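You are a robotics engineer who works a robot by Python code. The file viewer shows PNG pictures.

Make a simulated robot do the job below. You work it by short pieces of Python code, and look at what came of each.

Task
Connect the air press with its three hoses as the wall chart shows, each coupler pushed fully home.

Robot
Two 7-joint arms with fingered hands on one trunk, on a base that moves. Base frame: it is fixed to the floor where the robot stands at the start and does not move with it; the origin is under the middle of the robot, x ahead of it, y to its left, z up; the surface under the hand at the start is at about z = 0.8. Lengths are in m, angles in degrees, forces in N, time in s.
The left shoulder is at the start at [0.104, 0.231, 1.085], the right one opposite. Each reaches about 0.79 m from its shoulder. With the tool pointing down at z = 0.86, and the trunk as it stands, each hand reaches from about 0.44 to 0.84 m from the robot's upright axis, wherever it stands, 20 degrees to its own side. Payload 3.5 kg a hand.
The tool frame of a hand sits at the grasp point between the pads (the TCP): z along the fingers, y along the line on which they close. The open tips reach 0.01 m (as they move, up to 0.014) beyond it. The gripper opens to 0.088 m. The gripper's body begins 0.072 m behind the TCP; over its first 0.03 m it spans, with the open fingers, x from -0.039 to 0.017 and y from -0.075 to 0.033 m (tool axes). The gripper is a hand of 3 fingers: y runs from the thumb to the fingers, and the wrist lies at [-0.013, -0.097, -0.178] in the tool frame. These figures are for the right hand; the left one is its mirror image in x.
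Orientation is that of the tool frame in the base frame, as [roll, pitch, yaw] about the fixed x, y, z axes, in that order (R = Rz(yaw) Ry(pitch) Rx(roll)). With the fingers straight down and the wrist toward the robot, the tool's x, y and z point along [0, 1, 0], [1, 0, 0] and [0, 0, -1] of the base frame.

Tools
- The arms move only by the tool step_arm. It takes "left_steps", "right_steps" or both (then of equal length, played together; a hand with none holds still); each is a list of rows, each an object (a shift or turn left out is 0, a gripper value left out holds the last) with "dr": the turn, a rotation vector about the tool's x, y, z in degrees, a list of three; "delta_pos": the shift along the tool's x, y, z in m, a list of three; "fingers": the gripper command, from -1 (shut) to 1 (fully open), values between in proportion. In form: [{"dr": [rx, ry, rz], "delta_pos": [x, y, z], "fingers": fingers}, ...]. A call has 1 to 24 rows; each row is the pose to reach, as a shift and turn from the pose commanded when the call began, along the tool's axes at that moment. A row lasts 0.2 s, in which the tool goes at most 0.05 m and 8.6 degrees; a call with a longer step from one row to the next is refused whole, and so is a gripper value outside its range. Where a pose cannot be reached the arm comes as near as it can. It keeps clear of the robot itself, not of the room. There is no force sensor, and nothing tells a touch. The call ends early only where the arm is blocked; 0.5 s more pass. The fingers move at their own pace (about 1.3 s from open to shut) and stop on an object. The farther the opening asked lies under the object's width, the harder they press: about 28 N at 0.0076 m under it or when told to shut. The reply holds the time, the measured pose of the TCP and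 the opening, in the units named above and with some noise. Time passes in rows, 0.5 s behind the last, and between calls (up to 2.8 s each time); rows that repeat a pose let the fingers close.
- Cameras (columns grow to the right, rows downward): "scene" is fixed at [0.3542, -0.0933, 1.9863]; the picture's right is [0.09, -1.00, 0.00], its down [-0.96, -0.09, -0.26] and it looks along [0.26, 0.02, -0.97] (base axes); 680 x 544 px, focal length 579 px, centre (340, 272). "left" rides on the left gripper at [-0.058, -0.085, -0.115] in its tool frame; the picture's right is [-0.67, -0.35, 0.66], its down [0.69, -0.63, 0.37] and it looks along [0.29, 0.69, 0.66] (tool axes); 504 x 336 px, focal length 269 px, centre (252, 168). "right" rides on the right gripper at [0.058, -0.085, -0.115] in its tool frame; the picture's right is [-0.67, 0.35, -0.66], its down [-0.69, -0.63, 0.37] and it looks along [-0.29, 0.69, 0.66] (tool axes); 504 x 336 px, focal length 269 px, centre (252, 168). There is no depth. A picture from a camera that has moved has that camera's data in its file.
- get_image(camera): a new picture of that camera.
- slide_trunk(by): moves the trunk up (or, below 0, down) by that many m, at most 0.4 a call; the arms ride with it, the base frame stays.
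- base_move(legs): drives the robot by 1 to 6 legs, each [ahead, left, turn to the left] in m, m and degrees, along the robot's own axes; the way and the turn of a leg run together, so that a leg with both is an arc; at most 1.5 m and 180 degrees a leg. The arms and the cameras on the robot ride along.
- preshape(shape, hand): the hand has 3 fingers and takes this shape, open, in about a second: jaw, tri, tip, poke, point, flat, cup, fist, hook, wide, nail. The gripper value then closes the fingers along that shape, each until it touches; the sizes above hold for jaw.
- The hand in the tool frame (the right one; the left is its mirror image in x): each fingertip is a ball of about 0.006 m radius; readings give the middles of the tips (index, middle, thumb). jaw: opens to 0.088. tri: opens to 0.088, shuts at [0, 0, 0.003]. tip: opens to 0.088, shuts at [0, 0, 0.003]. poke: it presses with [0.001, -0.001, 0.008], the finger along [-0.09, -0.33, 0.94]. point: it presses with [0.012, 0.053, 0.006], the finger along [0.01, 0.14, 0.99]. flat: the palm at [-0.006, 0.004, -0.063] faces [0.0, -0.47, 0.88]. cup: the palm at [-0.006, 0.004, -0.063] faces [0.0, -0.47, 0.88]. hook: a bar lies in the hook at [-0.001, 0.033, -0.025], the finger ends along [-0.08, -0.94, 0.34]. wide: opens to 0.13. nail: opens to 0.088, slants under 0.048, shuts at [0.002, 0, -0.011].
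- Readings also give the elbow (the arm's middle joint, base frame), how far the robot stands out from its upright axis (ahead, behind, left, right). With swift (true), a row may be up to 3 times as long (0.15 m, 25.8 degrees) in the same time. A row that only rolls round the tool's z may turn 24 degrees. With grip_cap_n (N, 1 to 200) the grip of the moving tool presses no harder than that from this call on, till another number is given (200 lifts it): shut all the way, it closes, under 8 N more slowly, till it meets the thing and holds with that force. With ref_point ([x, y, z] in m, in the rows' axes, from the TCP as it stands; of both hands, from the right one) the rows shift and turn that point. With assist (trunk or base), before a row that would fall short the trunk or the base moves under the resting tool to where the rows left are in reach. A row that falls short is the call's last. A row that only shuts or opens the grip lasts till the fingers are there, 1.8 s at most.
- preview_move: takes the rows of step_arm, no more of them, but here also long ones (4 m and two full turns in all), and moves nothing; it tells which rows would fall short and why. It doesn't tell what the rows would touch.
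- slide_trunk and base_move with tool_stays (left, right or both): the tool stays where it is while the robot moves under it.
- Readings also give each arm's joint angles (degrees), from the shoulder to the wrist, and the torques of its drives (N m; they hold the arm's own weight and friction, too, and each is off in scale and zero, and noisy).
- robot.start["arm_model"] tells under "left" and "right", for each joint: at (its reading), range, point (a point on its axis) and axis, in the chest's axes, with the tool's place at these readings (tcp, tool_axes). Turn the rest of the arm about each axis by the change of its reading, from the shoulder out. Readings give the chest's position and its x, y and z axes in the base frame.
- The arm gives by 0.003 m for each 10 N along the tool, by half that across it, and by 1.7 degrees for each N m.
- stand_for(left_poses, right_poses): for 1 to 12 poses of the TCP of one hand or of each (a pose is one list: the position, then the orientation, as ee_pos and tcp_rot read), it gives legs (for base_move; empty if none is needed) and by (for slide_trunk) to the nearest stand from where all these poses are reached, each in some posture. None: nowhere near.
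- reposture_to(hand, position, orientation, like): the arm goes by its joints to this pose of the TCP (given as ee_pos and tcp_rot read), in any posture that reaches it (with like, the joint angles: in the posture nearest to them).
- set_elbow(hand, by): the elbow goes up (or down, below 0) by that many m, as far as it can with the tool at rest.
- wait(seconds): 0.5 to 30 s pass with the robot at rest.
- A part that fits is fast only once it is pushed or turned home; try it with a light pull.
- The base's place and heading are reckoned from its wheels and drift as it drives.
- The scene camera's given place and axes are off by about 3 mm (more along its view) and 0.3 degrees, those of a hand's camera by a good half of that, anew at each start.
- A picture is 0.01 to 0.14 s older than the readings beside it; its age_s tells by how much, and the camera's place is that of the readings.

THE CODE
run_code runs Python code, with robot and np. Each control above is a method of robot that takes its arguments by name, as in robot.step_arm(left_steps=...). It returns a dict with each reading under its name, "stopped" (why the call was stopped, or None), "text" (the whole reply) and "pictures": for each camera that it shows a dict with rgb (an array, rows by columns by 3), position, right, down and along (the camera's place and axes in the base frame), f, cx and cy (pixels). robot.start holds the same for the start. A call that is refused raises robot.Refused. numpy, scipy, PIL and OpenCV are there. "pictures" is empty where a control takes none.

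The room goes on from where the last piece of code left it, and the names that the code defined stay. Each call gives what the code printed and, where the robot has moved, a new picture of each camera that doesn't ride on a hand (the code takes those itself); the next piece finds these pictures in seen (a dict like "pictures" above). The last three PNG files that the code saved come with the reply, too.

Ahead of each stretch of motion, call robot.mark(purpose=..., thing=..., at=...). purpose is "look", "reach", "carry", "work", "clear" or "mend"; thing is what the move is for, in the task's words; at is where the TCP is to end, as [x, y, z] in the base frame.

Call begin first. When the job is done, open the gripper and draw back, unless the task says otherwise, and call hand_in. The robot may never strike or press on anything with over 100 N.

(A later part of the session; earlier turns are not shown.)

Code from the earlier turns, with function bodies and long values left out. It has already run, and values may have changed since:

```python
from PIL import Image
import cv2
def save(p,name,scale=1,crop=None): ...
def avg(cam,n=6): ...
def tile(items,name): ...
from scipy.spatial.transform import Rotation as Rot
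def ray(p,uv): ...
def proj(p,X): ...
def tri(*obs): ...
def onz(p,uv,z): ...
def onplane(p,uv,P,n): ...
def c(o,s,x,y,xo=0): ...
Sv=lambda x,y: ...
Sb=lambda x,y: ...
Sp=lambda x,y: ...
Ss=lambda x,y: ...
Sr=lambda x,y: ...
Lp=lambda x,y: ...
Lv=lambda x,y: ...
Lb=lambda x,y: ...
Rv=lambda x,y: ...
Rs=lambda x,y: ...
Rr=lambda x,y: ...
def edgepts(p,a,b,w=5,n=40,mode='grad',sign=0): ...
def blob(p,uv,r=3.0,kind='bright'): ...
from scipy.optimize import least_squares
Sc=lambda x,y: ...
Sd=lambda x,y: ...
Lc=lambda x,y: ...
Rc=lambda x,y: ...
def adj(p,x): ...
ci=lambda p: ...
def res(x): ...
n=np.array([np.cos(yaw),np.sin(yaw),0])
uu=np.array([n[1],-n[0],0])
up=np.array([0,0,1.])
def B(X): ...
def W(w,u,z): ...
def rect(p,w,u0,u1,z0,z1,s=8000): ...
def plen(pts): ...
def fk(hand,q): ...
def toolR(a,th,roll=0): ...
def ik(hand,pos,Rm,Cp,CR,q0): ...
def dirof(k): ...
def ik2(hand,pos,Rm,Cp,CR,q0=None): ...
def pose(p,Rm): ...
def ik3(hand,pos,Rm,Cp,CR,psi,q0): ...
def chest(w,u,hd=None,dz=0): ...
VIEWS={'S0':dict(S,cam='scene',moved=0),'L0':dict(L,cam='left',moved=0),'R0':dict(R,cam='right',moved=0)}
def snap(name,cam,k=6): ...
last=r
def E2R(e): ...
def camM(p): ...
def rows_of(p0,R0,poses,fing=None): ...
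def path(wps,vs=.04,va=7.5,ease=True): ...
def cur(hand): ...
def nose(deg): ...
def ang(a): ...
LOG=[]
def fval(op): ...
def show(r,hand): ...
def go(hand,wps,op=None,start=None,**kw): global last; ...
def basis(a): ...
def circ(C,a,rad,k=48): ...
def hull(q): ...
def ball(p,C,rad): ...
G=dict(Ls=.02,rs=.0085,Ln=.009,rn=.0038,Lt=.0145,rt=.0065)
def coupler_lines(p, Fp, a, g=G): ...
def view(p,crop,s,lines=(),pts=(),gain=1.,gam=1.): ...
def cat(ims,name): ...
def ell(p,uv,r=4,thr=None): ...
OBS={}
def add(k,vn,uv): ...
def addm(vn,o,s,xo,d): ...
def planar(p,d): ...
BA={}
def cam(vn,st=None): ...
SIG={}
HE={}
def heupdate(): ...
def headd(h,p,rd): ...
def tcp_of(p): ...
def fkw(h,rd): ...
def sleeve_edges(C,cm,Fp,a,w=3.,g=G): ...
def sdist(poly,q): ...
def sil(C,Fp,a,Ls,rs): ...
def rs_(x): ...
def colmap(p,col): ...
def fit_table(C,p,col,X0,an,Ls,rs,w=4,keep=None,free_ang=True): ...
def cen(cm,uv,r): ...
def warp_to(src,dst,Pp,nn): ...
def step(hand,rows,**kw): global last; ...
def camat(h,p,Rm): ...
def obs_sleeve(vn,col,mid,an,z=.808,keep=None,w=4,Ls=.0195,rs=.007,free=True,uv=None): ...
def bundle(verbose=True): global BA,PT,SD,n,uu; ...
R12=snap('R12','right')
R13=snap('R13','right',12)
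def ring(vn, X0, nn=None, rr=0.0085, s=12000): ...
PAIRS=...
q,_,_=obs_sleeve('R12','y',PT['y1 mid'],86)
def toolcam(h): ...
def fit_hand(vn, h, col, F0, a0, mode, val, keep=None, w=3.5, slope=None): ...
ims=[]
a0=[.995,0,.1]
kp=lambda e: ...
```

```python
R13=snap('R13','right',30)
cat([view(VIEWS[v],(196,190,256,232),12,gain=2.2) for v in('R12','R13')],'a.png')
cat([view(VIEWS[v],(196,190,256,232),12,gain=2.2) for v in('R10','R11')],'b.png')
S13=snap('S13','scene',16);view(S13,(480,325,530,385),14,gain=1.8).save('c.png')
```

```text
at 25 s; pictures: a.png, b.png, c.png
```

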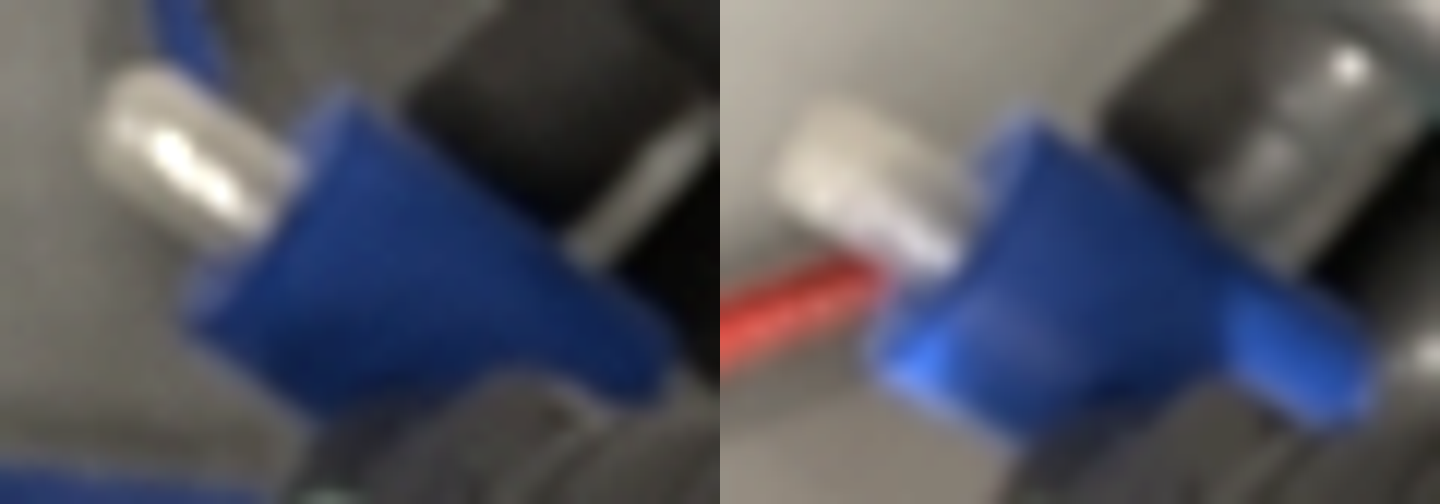

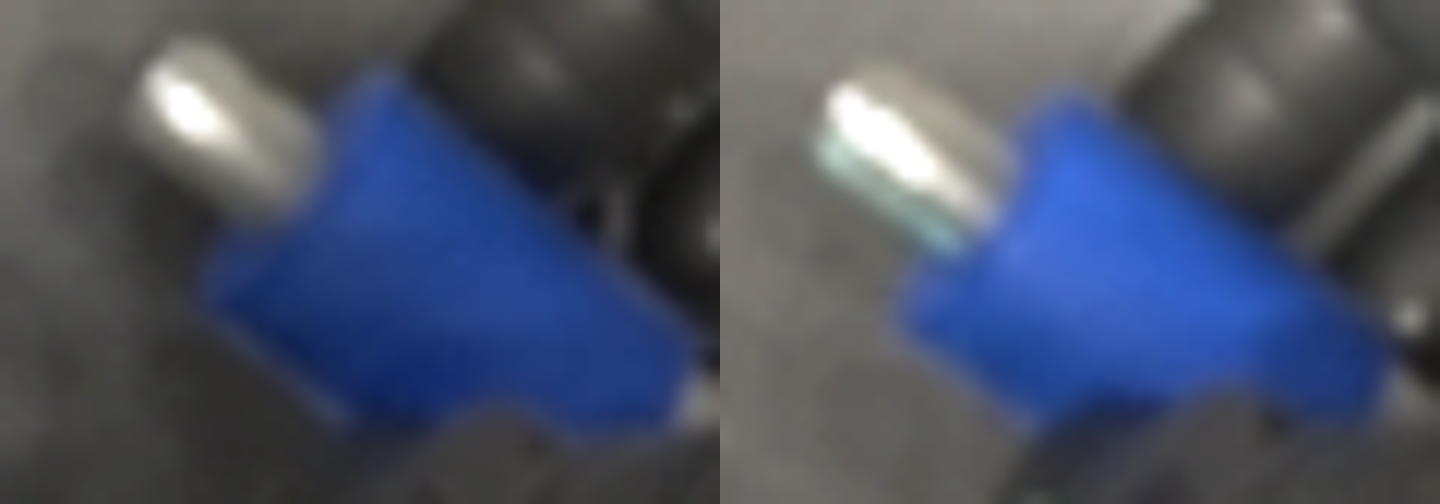

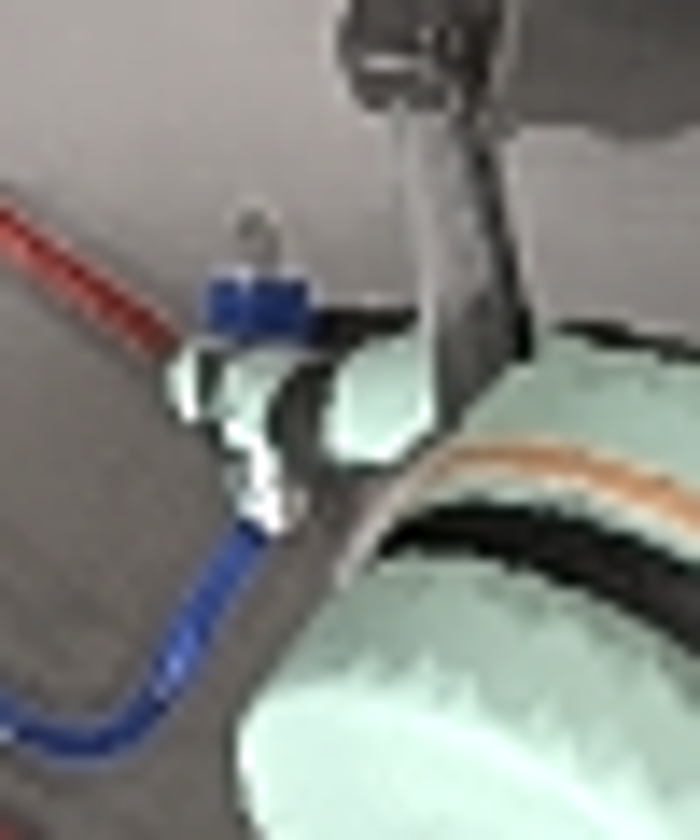

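```python
def fit_hand(vn,h,col,F0,a0,yv,keep=None,w=3.5,wp=40):
    C=toolcam(h);F0=np.array(F0,float);a0=np.array(a0,float)
    x=np.array([F0[0]*1e3,(F0-a0*F0[0]/a0[0])[2]*1e3,a0[1]/a0[0],a0[2]/a0[0]]);pr=x.copy()
    def un(x):
        a=np.array([1,x[2],x[3]]);o=np.array([0,yv,x[1]/1e3]);return o+a*x[0]/1e3,a/np.linalg.norm(a)
    for it in range(3):
        Fp,a=un(x);e=sleeve_edges(C,colmap(VIEWS[vn],col),Fp,a,w=w if it==0 else 2.5)
        e=e[e[:,4]>.25*np.percentile(e[:,4],80)]
        if keep is not None:e=e[keep(e)]
        def f(x):
            d=sdist(sil(C,*un(x),G['Ls'],G['rs']),e[:,:2]);return np.r_[np.sign(d)*np.sqrt(np.log1p((d/.3)**2))*.3,(x[2]-pr[2])*wp]
        s=least_squares(f,x+1e-3,x_scale=[1,1,.05,.05]);x=s.x
    Fp,a=un(x);print(vn,'F',Fp,'a',a,'at x=0',Fp-a*Fp[0]/a[0],'res',np.median(abs(s.fun)).round(2));return Fp,a,e
Fh,ah,e=fit_hand('R13','right','b',[.0127,-.005,.0046],[.99,-.11,.06],-.0035,keep=kp)
G['Ln']=.0088
def align(a_t,roll,axis=None):
    axis=n if axis is None else axis
    Q=Rot.align_vectors([[1,0,0]],[a_t])[0].as_matrix();return toolR(axis,0,roll)@Q
def ins_pose(port,Fh,ah,roll,gap):
    Rm=align(ah,roll);return port-n*gap-Rm@(Fh+ah*G['Ln']),Rm
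LOWp=W(.7118,.3235,.8412)
pR,RR=ins_pose(LOWp,Fh,ah,30,.014);print(B(pR),B(camat('right',pR,RR)['position']))
RL=toolR(nose(25),0,-15);pL=W(.60,0.0,1.03)-RL@HE['left'][0];C=camat('left',pL,RL);print(B(pL),proj(C,LOWp),proj(C,PT['portP']))
pr_=path([cur('right'),(pR-n*.025+up*.008-uu*.015,align(ah,28,nose(4))),(pR,RR)],vs=.03)
pl_=path([cur('left'),(W(.65,-.08,1.08),toolR(nose(55),0,-5)),(pL,RL)],vs=.045,va=8.2)
print(len(pr_),len(pl_))
print(robot.preview_move(right_steps=rows_of(*cur('right'),pr_+[ins_pose(LOWp,Fh,ah,30,-.012)]))['text'])
print(robot.preview_move(left_steps=rows_of(*cur('left'),pl_))['text'])
```

```text
R13 F [ 0.0134 -0.005   0.0051] a [ 0.9899 -0.1098  0.0903] at x=0 [ 0.     -0.0035  0.0039] res 0.16
[0.6747 0.3284 0.8428] [0.7325 0.319  0.9894]
[0.7002 0.0774 0.9411] [326.7043  92.8942] [359.5631 477.2472]
6 11
every row is in reach
right fingertips at the last pose, as now bent (base frame): [[0.59, -0.513, 0.836], [0.577, -0.507, 0.835], [0.592, -0.494, 0.847]]
every row is in reach
left fingertips at the last pose, as now bent (base frame): [[0.656, -0.31, 0.953], [0.67, -0.308, 0.952], [0.645, -0.214, 0.928]]
at 25 s; pictures: scene
```

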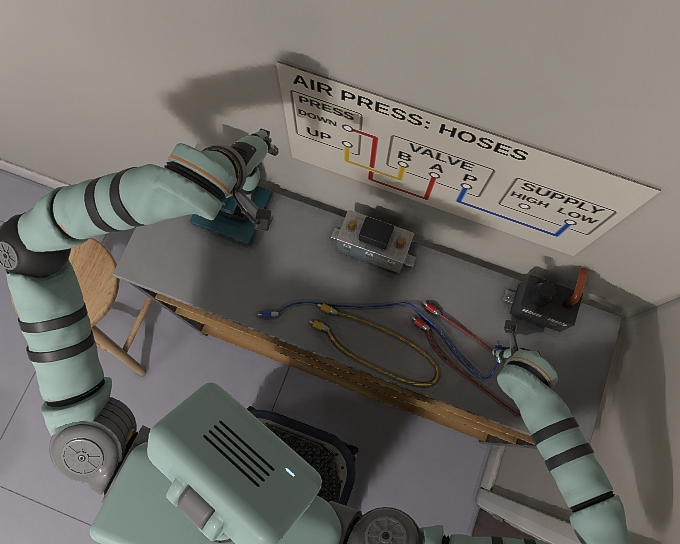

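```python
X,e=tri((cam('S0'),c((495,262),12,975,420)),(cam('R1'),c((130,195),8,1378,463,700)));print('pipe bend',B(X),e)
X2,e=tri((cam('S0'),c((495,262),12,1078,72)),(cam('R1'),c((130,195),8,1492,265,700)));print('pipe wall',B(X2),e)
X3,e=tri((cam('S0'),c((495,262),12,635,322)),(cam('R1'),c((130,195),8,1200,338,700)));print('knob top',B(X3),e)
```

```text
pipe bend [0.7539 0.327  0.9196] [array([0. , 0.1]), array([-0. , -0.1])]
pipe wall [0.8125 0.3257 0.9265] [array([0.1, 0.1]), array([-0. , -0.1])]
knob top [0.7536 0.2748 0.9102] [array([-0., -0.]), array([0., 0.])]
at 25 s; pictures: none, as the robot has not moved
```

```python
robot.mark(purpose='carry',thing='blue hose coupler to SUPPLY LOW',at=[float(v) for v in pR])
pr_=path([cur('right'),(pR-n*.025+up*.008-uu*.015,align(ah,28,nose(4))),(pR,RR)],vs=.017,va=3)
N=max(len(pr_),len(pl_));print(len(pr_))
pad=lambda ps:ps+[ps[-1]]*(N-len(ps))
last=robot.step_arm(right_steps=rows_of(*cur('right'),pad(pr_)),left_steps=rows_of(*cur('left'),pad(pl_),fval(.025)));LOG.append(last);show(last,'right');show(last,'left')
R14=snap('R14','right',12);L14=snap('L14','left',16);S14=snap('S14','scene',12);headd('right',R14,last);headd('left',L14,last)
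view(R14,(0,0,504,336),3,gain=1.5).save('r.png');save(L14,'l.png',3)
cat([view(L14,(290,55,370,135),10,gain=1.8),view(S14,(525,295,585,365),11,gain=1.8)],'a.png')
```

```text
11
t 27.9 stopped None right B [0.6739 0.3289 0.8421] rot [-149.9, -1.3, -23.6] open 0.008 
 tips [[0.0032, 0.0078, 0.0031], [-0.0089, 0.0074, 0.0029], [0.0009, -0.013, 0.0022]] 
 q [76.5, 85.9, -68.6, 84.2, 120.0, -98.3, 146.1] elbow [0.374 0.384 1.093] tq [6.21, 8.9, 5.44, -0.73, -0.03, -0.06, -0.01] chest [0.1909, 0.0624, 1.0657]
t 27.9 stopped None left B [0.6974 0.0768 0.9435] rot [165.1, 0.2, 9.5] open 0.0234 
 tips [[-0.0046, 0.018, 0.0042], [0.0095, 0.0174, 0.0031], [0.0005, -0.0189, 0.0033]] 
 q [93.2, 13.6, -50.7, 69.7, 84.5, -63.9, 20.7] elbow [ 0.516 -0.304  1.019] tq [10.85, 3.49, 4.83, 0.97, 0.2, 0.18, -0.1] chest [0.1909, 0.0624, 1.0657]
at 28 s; pictures: scene, r.png, l.png, a.png
```

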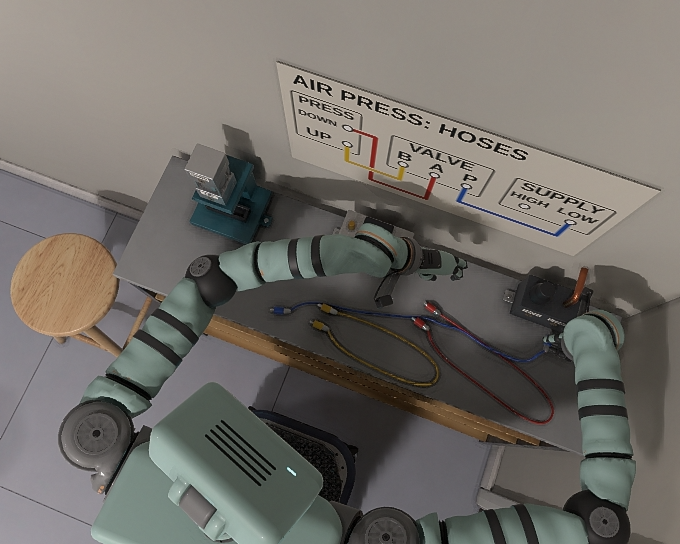

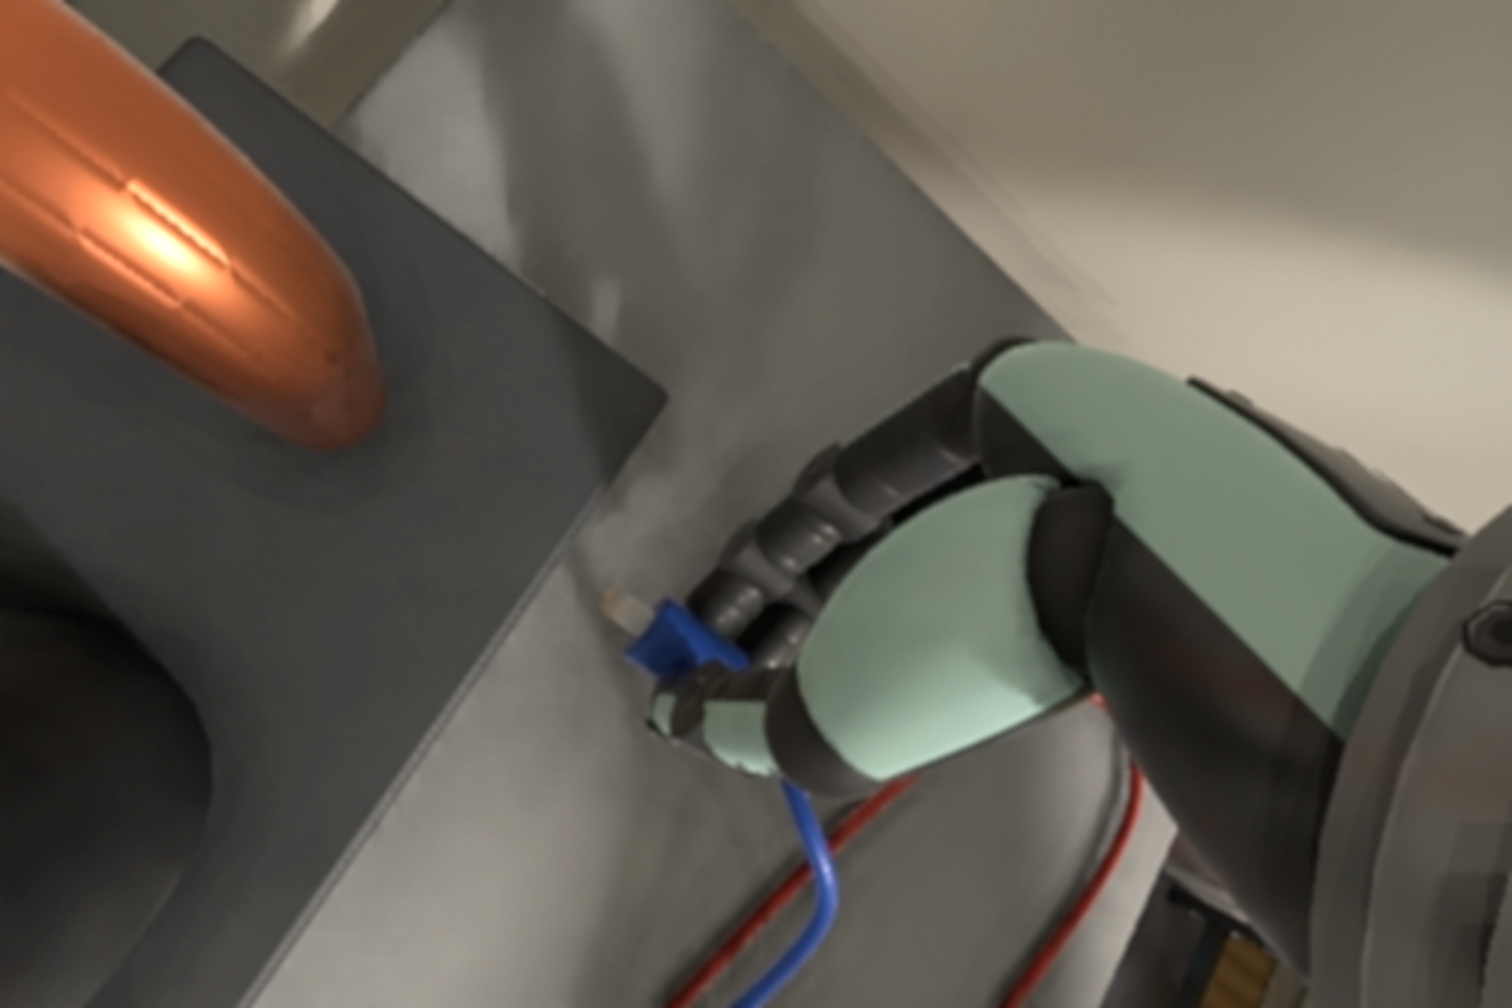

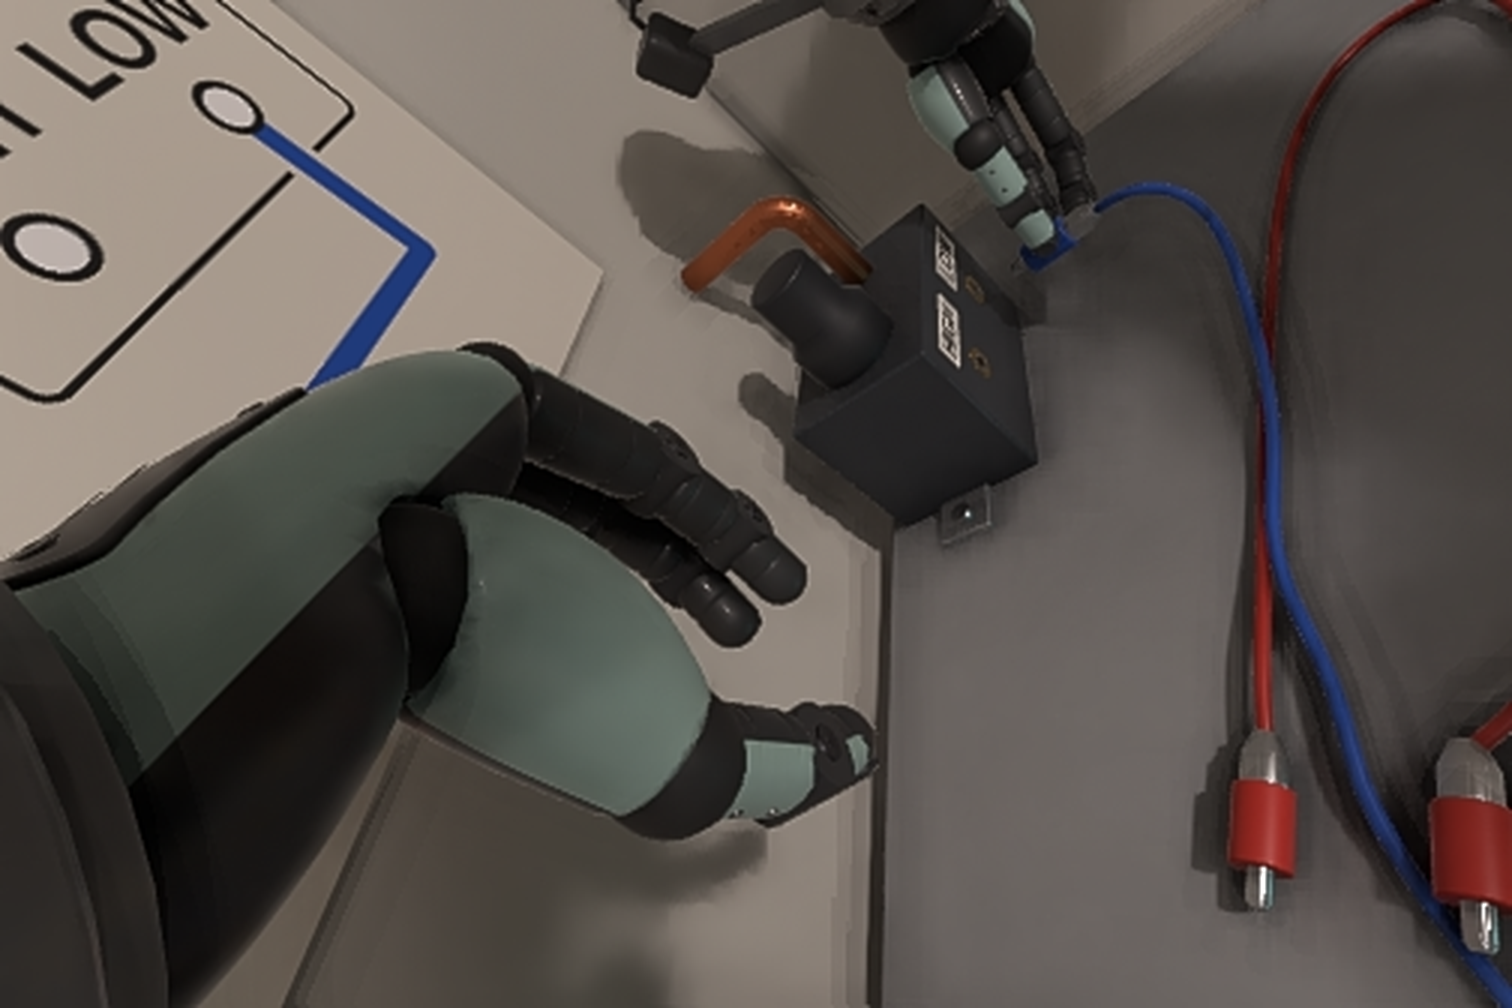

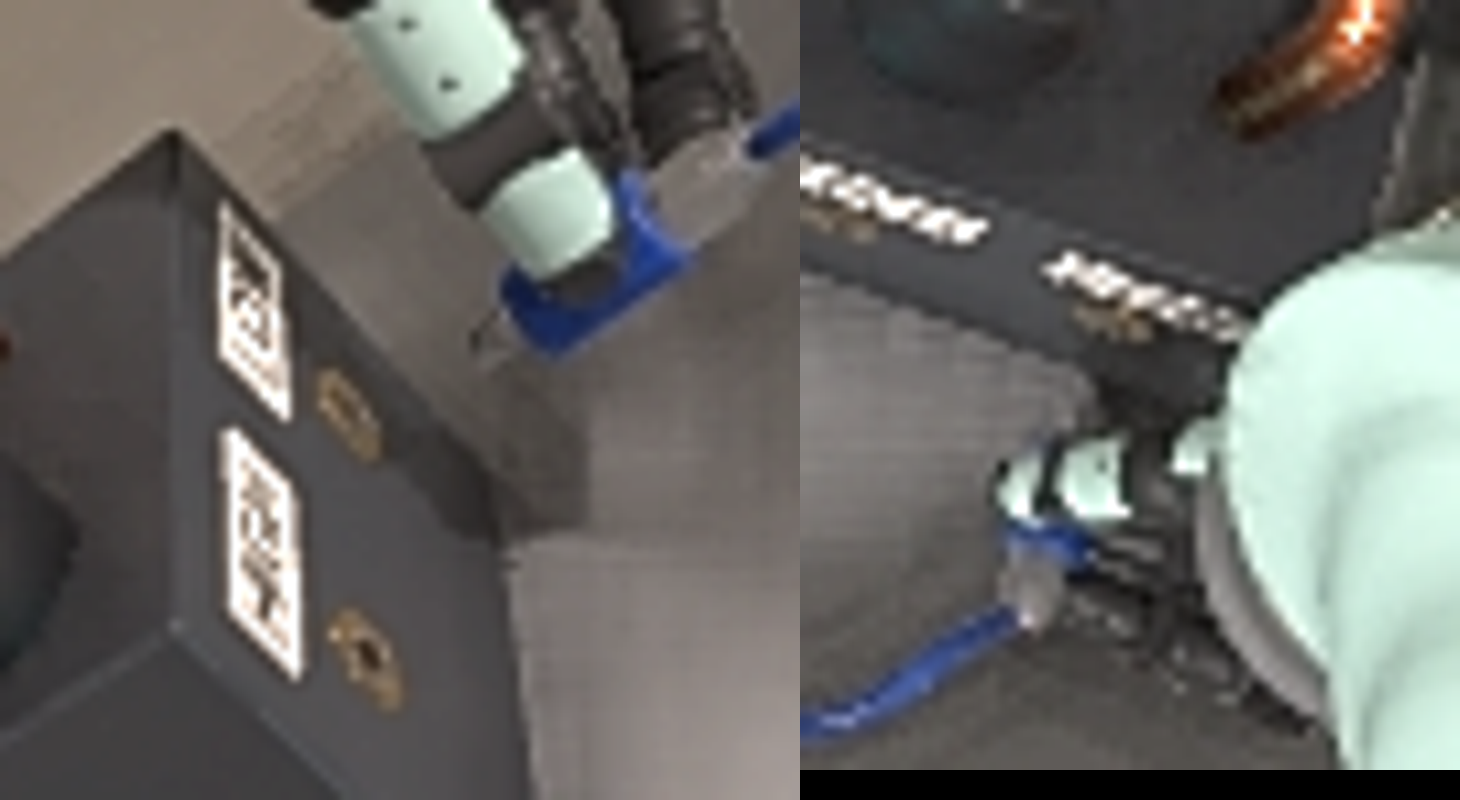

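```python
L14=snap('L14','left',30)
cat([view(L14,(295,60,355,180),8,gain=2.2),view(L14,(315,60,375,110),16,gain=2.2)],'a.png')
cat([view(R14,(190,110,260,240),8,gain=2.2),view(R14,(45,0,90,35),8,gain=2),view(R14,(196,190,256,232),10,gain=2.2)],'b.png')
```

```text
at 28 s; pictures: a.png, b.png
```

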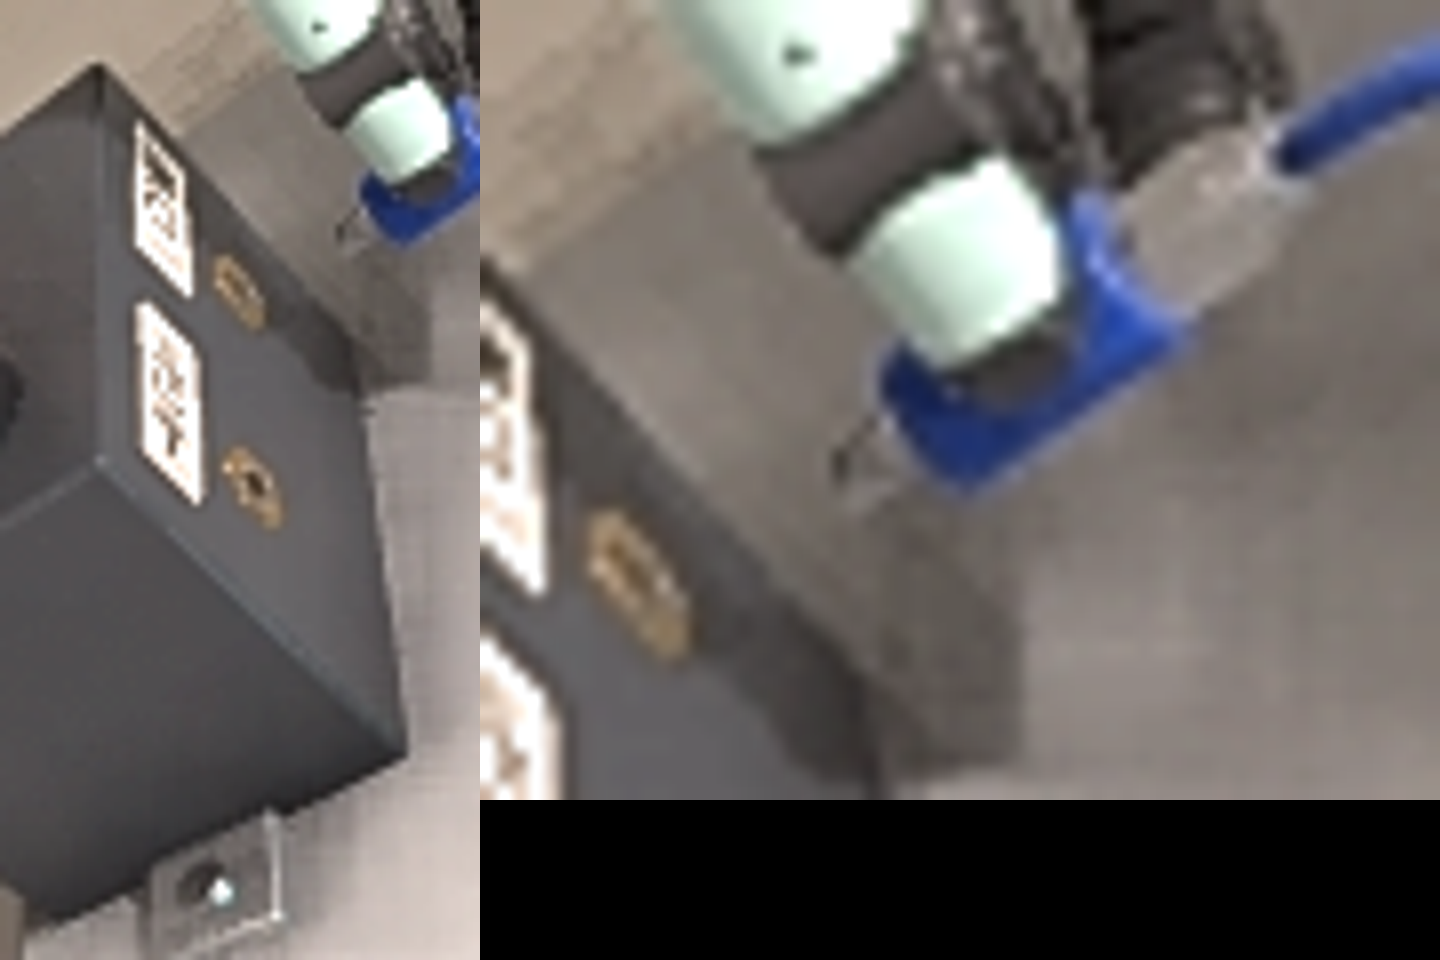

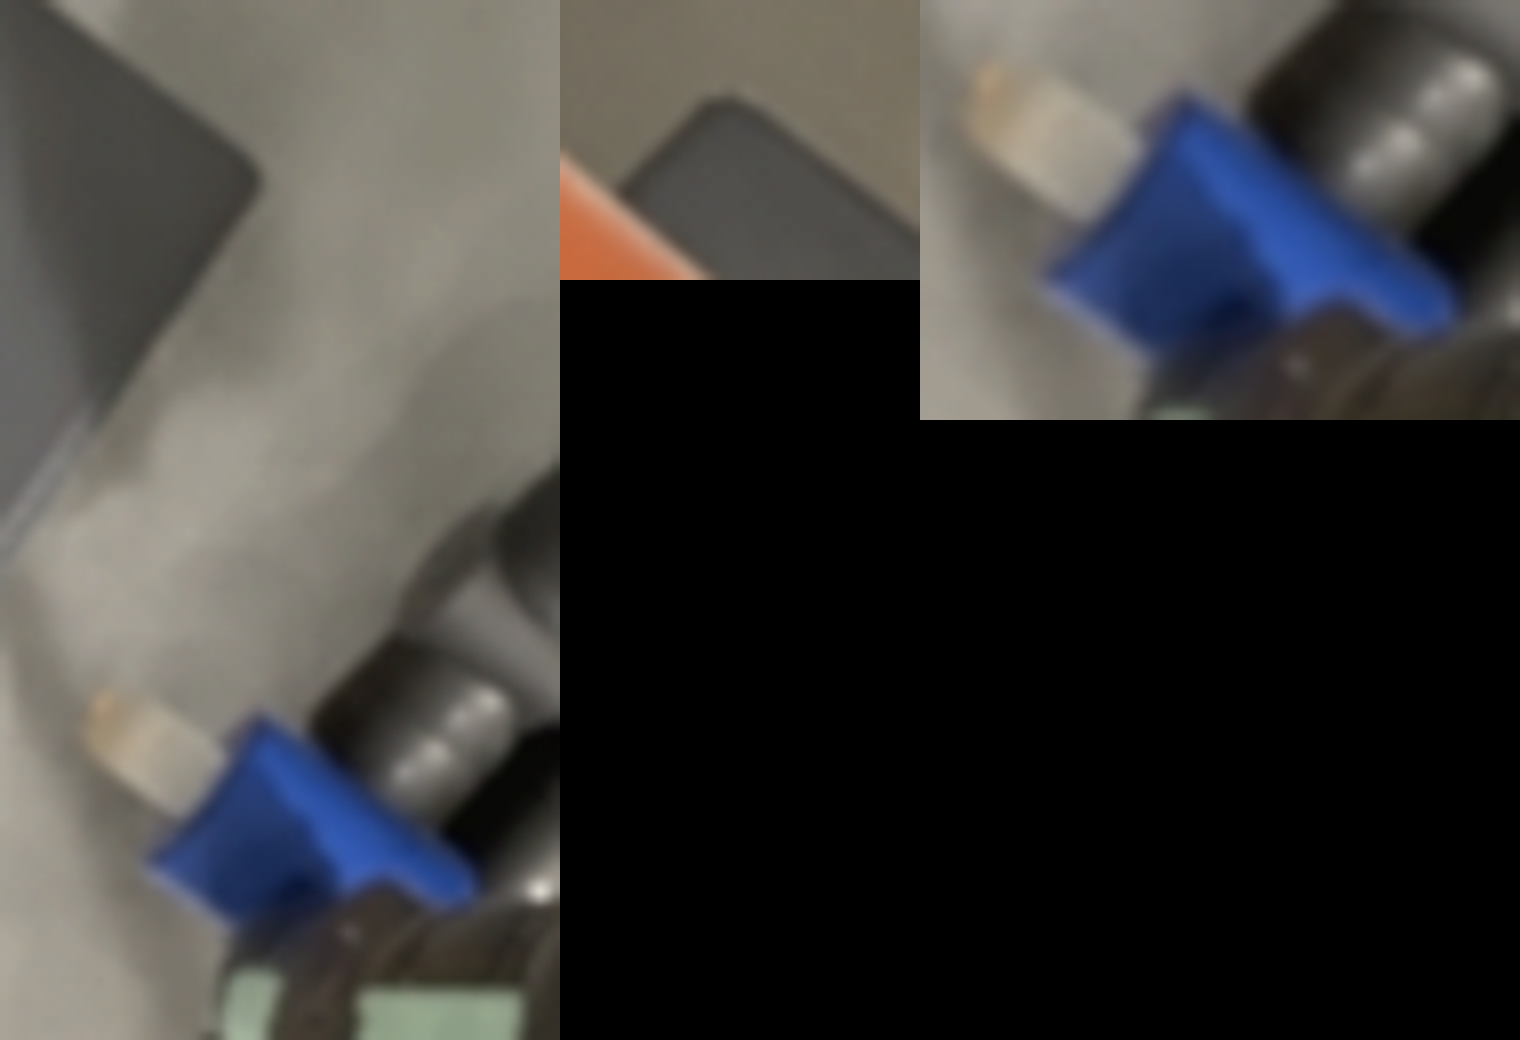

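```python
addm('L14',(295,60),8,0,{'sup TFR':(100,63),'sup TFL':(100,460),'sup BFL':(408,752),'sup BFR':(358,342),'portSL':(254,486)})
addm('L14',(315,60),16,480,{'portSR':(638,583),'c front':(924,421),'c tip':(842,482)})
addm('R14',(190,110),8,0,{'sup TFR':(266,178)});addm('R14',(45,0),8,560,{'sup TBR':(725,90)})
addm('R14',(196,190),10,920,{'c front':(1113,183),'c tip':(975,88)})
addm('S0',(495,262),12,0,{'sup TFR':(955,755),'sup TBR':(1055,375)});addm('R13',(95,0),8,0,{'sup TFR':(1530,25)})
add('ch LO','L14',ell(L14,(75.7,35.5),12));add('ch HI','L14',ell(L14,(17.5,82),13))
for k,uv in(('r1 mid',(421,275)),): pass
PAIRS+=[('sup TFR','sup BFR','xy',.0005),('sup TFR','sup TFL','z',.0003),('sup TFR','sup TBR','z',.0003),('sup TFR','sup TFL','w',.0004)]
bundle(False)
for k in('sup BFL','sup BFR','sup TFL','sup TFR','c front','c tip'):print(k,B(PT[k]),{v:(proj(cam(v),PT[k])-uv).round(1).tolist() for v,uv in OBS[k].items()})
# axis from both silhouettes
def fit_world(vs,col,F0,a0,keeps):
    x=np.zeros(5)
    un=lambda x:(F0+x[:3]/1e3,(a0+uu*x[3]+up*x[4])/np.linalg.norm(a0+uu*x[3]+up*x[4]))
    for it in range(3):
        Fp,a=un(x);E={}
        for v in vs:
            e=sleeve_edges(cam(v),colmap(VIEWS[v],col),Fp,a,w=2.5);e=e[e[:,4]>.25*np.percentile(e[:,4],80)];E[v]=e[keeps[v](e)] if keeps.get(v) else e
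        Cs={v:cam(v) for v in vs}
        s=least_squares(lambda x:np.concatenate([sdist(sil(Cs[v],*un(x),G['Ls'],G['rs']),E[v][:,:2]) for v in vs]),x+1e-3,loss='cauchy',f_scale=.3,x_scale=[1,1,1,.05,.05]);x=s.x
    return (*un(x),E)
Fw,aw,E=fit_world(['R14','L14'],'b',PT['c front'],n,{'R14':kp,'L14':lambda e:~((e[:,0]>341.3)&(e[:,0]<352.5)&(e[:,1]<81.5))})
print('F',B(Fw),'a',B(aw),'tip',B(Fw+aw*G['Ln']),'port',B(PT['portSR']))
cat([view(L14,(315,60,375,110),14,coupler_lines(cam('L14'),Fw,aw),[proj(cam('L14'),PT['portSR'])],gain=2.2),view(R14,(186,180,256,232),10,coupler_lines(cam('R14'),Fw,aw),[proj(cam('R14'),PT['portSR'])],gain=2.2)],'a.png')
p,Rt=tcp_of(R14);print('in tool',Rt.T@(Fw-p),Rt.T@aw)
```

```text
rms 0.616 yaw -15.61 zc 0.8086 +- 0.0016 drift [0.0017 0.0065 0.0055]
scene [ 0.92  0.21 -4.93] [0.36 0.24 0.09] sd [1.85 1.89 1.62]
left [ 1.58  0.1  -0.33] [0.06 0.16 0.01] sd [1.14 1.03 0.98]
right [ 0.36  0.89 -1.43] [-0.09  0.1   0.27] sd [0.67 0.64 1.06]
{'L0': [-0.3, 0.1, -0.2], 'L1': [0.2, 0.4, 0.0], 'L14': [0.4, -0.7, 0.0], 'L7': [-0.1, 0.0, 0.1], 'R0': [0.4, -0.1, -0.1], 'R1': [-0.1, 0.3, -0.3], 'R12': [-0.3, -0.7, -0.2], 'R13': [-0.6, -0.3, -0.1], 'R14': [-0.5, 0.3, 0.1], 'R2': [0.0, 0.2, 0.4], 'R3': [-0.3, 0.4, -0.2], 'R4': [0.3, 0.2, -0.0], 'R7': [0.6, -0.0, 0.2]}
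portB [ 0.7122 -0.1217  0.8397] [0.9 0.7 1.3] {'S0': [0.1, -0.2], 'L0': [-0.1, -0.0], 'R0': [-0.2, 0.1], 'L1': [-0.2, -0.0], 'R7': [-0.1, 0.1], 'R12': [0.2, -0.2]}
portA [ 0.7123 -0.0738  0.8397] [0.8 0.7 1.3] {'S0': [-0.1, 0.0], 'L0': [-0.0, 0.2], 'R0': [-0.0, 0.3], 'L1': [-0.1, 0.0], 'R12': [0.1, -0.0]}
portP [ 0.7123 -0.0258  0.8397] [0.8 0.7 1.3] {'S0': [-0.3, -0.1], 'L0': [0.7, -0.3], 'R0': [-0.2, 0.4], 'R1': [-0.1, -0.1], 'R12': [-0.1, -0.1]}
pressUP [ 0.6861 -0.3984  0.9364] [1.7 1.1 2.8] {'S0': [1.0, 0.2], 'L0': [-0.5, 0.1]}
pressDN [ 0.6861 -0.3984  1.0188] [1.7 1.1 2.2] {'S0': [0.2, -0.2], 'L0': [-0.1, 0.3]}
portSL [0.7125 0.2702 0.8413] [0.8 0.9 1.4] {'R1': [1.2, 0.0], 'S0': [0.1, -0.5], 'R0': [0.1, -0.1], 'R13': [-0.0, -0.1], 'L14': [0.1, 0.0]}
portSR [0.7125 0.3224 0.8413] [0.8 1.  1.4] {'R1': [0.3, -0.5], 'S0': [0.3, -0.4], 'R13': [-0.0, 0.0], 'L14': [0.1, -0.1]}
sup BFL [0.7134 0.2425 0.8023] {'R1': [-0.2, -0.1], 'S0': [-0.9, 0.6], 'R0': [-0.6, -0.4], 'R13': [0.6, -0.4], 'L14': [-0.2, 0.2]}
sup BFR [0.7134 0.3499 0.8022] {'R13': [0.1, -0.3], 'S0': [0.2, -0.4], 'L14': [-0.6, -0.1]}
sup TFL [0.7137 0.2425 0.8784] {'R13': [-0.2, -0.1], 'S0': [-0.3, 0.4], 'R1': [-0.0, 0.9], 'L14': [-0.0, -0.3]}
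sup TFR [0.7136 0.35   0.8785] {'L14': [-0.2, -0.3], 'R14': [-0.2, -0.0], 'S0': [-0.2, 0.2], 'R13': [0.1, 0.2]}
c front [0.6867 0.3234 0.8385] {'L14': [0.1, -0.2], 'R14': [-0.1, -0.0]}
c tip [0.6959 0.3237 0.8371] {'L14': [-0.3, 0.6], 'R14': [0.2, 0.0]}
F [0.6855 0.3233 0.8366] a [ 0.9604  0.0894 -0.264 ] tip [0.6939 0.3241 0.8343] port [0.7125 0.3224 0.8413]
in tool [ 0.0124 -0.0026  0.0085] [0.9573 0.1033 0.2702]
at 28 s; pictures: a.png
```

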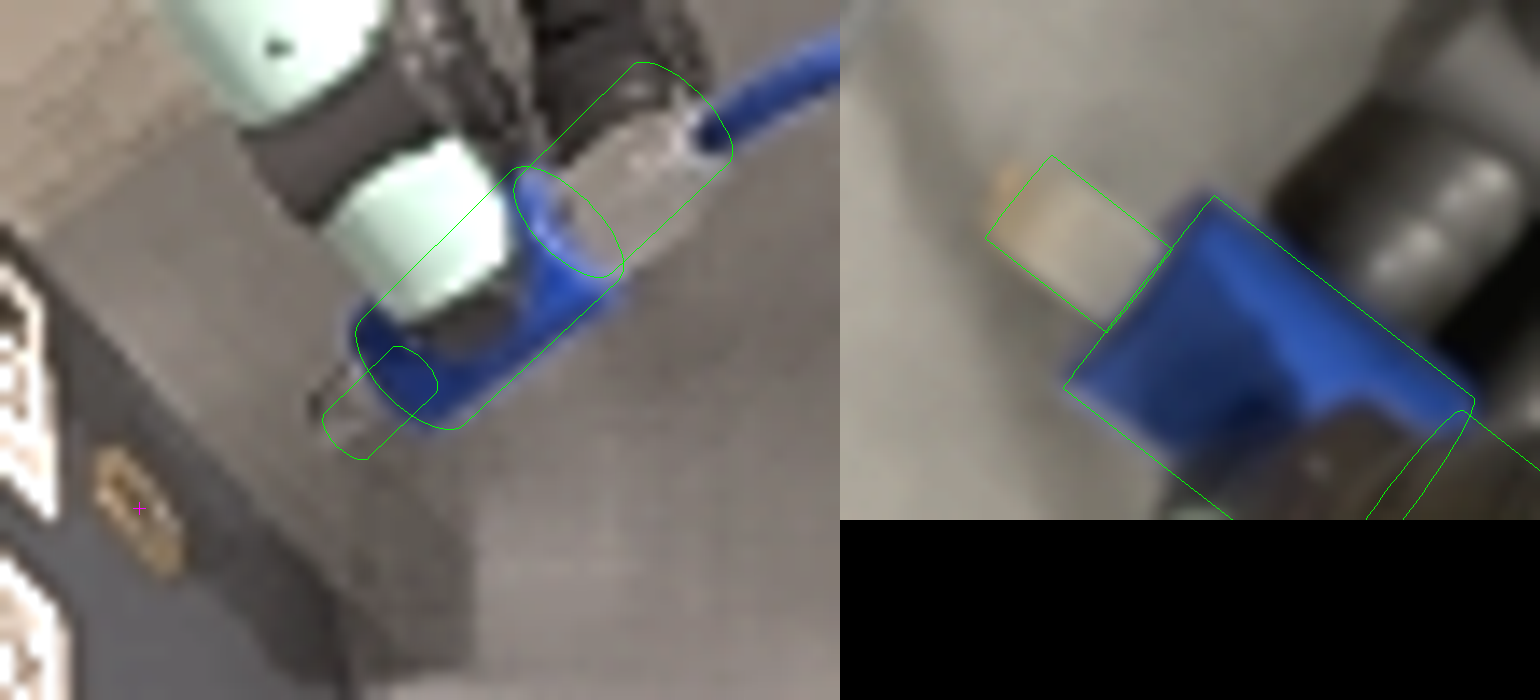

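```python
def axis2(obs):
    Ns=[];Cs=[]
    for C,a_,b_ in obs:
        o,d1=ray(C,a_);_,d2=ray(C,b_);m=np.cross(d1,d2);Ns.append(m/np.linalg.norm(m));Cs.append(o)
    a=np.cross(*Ns);a/=np.linalg.norm(a);a*=np.sign(a@n)
    return a,(lambda w:np.linalg.solve(np.array(Ns+[n]),[Ns[0]@Cs[0],Ns[1]@Cs[1],w]))
lc=lambda x,y:c((315,60),16,x,y,480);rc=lambda x,y:c((196,190),10,x,y,920)
aw,at=axis2([(cam('L14'),lc(848,474),lc(1290,168)),(cam('R14'),rc(975,88),proj(cam('R14'),Fw-aw*.019))])
Fw=at(.6867);print(B(aw),B(Fw),B(at(.6958)))
cat([view(L14,(315,60,375,110),14,coupler_lines(cam('L14'),Fw,aw),[proj(cam('L14'),PT['portSR'])],gain=2.2),view(R14,(186,180,256,232),10,coupler_lines(cam('R14'),Fw,aw),[proj(cam('R14'),PT['portSR'])],gain=2.2)],'a.png')
p,Rt=tcp_of(R14);print('in tool',Rt.T@(Fw-p),Rt.T@aw, 'x=0',Rt.T@(Fw-p)-Rt.T@aw*(Rt.T@(Fw-p))[0])
```

```text
[ 0.9958  0.0657 -0.0639] [0.6867 0.323  0.8386] [0.6958 0.3236 0.838 ]
in tool [ 0.0136 -0.0039  0.0071] [ 0.9935 -0.0209  0.1117] x=0 [ 0.0001 -0.0037  0.0056]
at 28 s; pictures: a.png
```

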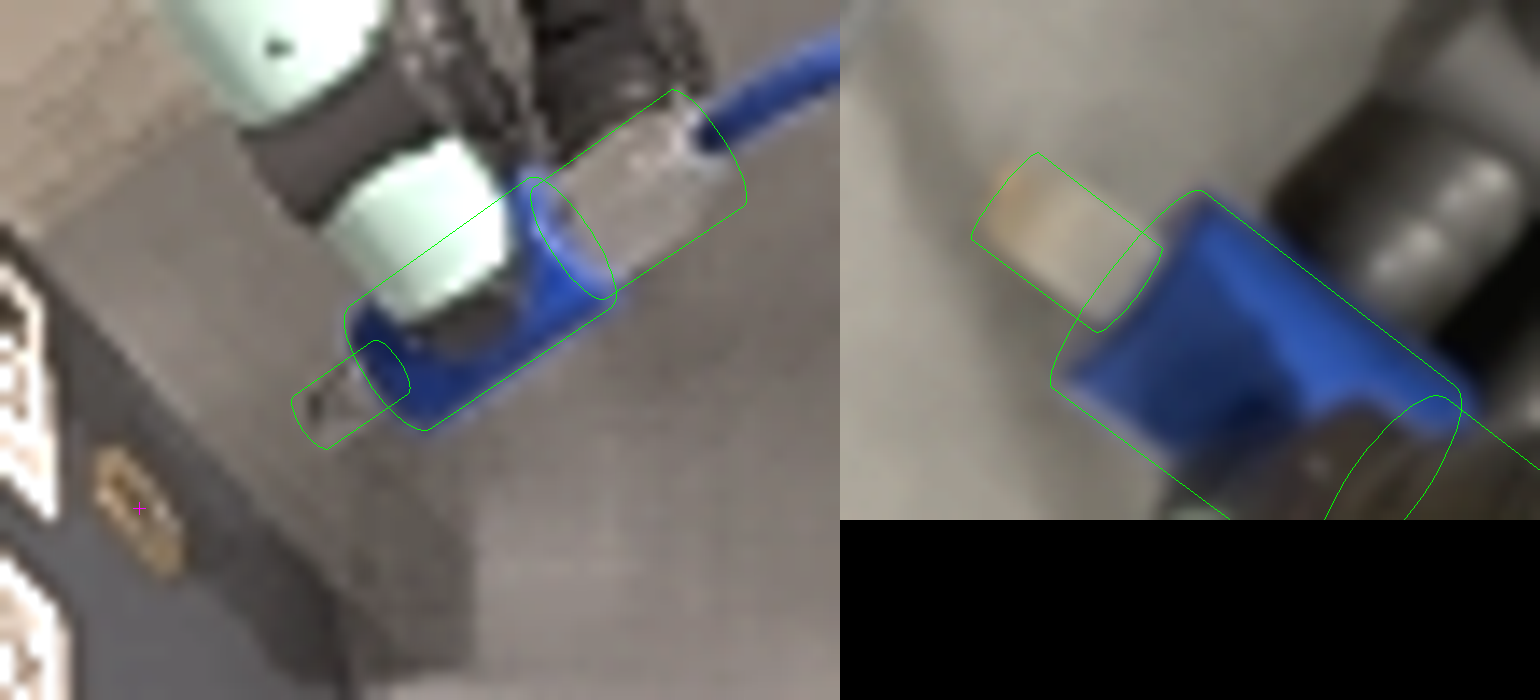

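```python
def shift_rot(hand,pivot,d,a_from=None,a_to=None,fr=(1,),pose=None):
    p,Rt=pose or cur(hand)
    rv=np.zeros(3) if a_from is None else Rot.align_vectors([a_to],[a_from])[0].as_rotvec()
    out=[]
    for f in fr:
        fl,fa=(f,f) if np.isscalar(f) else f
        Q=Rot.from_rotvec(rv*fl).as_matrix();dl=d-n*(d@n)
        out.append((pivot+Q@(p-pivot)+dl*fl+n*(d@n)*fa,Q@Rt))
    return rows_of(p,Rt,out)
tip=at(.6948);port=PT['portSR']
d=port-n*.0028-tip-Rt[:,2]*.0006;print(B(d))
r=step('right',shift_rot('right',tip,d,aw,n,fr=[(.7,.5),(1,1)],pose=tcp_of(R14)),grip_cap_n=6)
R15=snap('R15','right',12);L15=snap('L15','left',24)
BA['pv']['L15']=BA['pv']['L14'];BA['pv']['R15']=BA['pv']['R14'];print(L15['position']-L14['position'])
CL=cam('L15');Fi=port-n*(.0028+G['Ln'])
cat([view(L15,(315,60,375,110),14,coupler_lines(CL,Fi,n),[proj(CL,port)],gain=2.2),view(R15,(186,180,256,232),10,coupler_lines(cam('R15'),Fi,n),[proj(cam('R15'),port)],gain=2.2)],'a.png')
view(R15,(130,100,300,260),6,pts=[proj(cam('R15'),PT['sup TFR'])],gain=2).save('b.png')
```

```text
[ 0.0149 -0.0008  0.0038]
t 28.8 stopped None right B [0.6905 0.3287 0.8435] rot [-149.3, -5.0, -20.1] open 0.0093 
 tips [[0.0051, 0.0078, 0.0035], [-0.0089, 0.0074, 0.0029], [-0.0008, -0.0133, 0.0026]] 
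 q [75.3, 85.4, -66.7, 83.0, 116.6, -93.8, 140.3] elbow [0.373 0.386 1.089] tq [5.97, 9.25, 5.45, -0.4, -0.07, 0.06, 0.04] chest [0.1911, 0.0622, 1.0657]
[ 0.0001 -0.0001  0.    ]
at 29 s; pictures: scene, a.png, b.png
```

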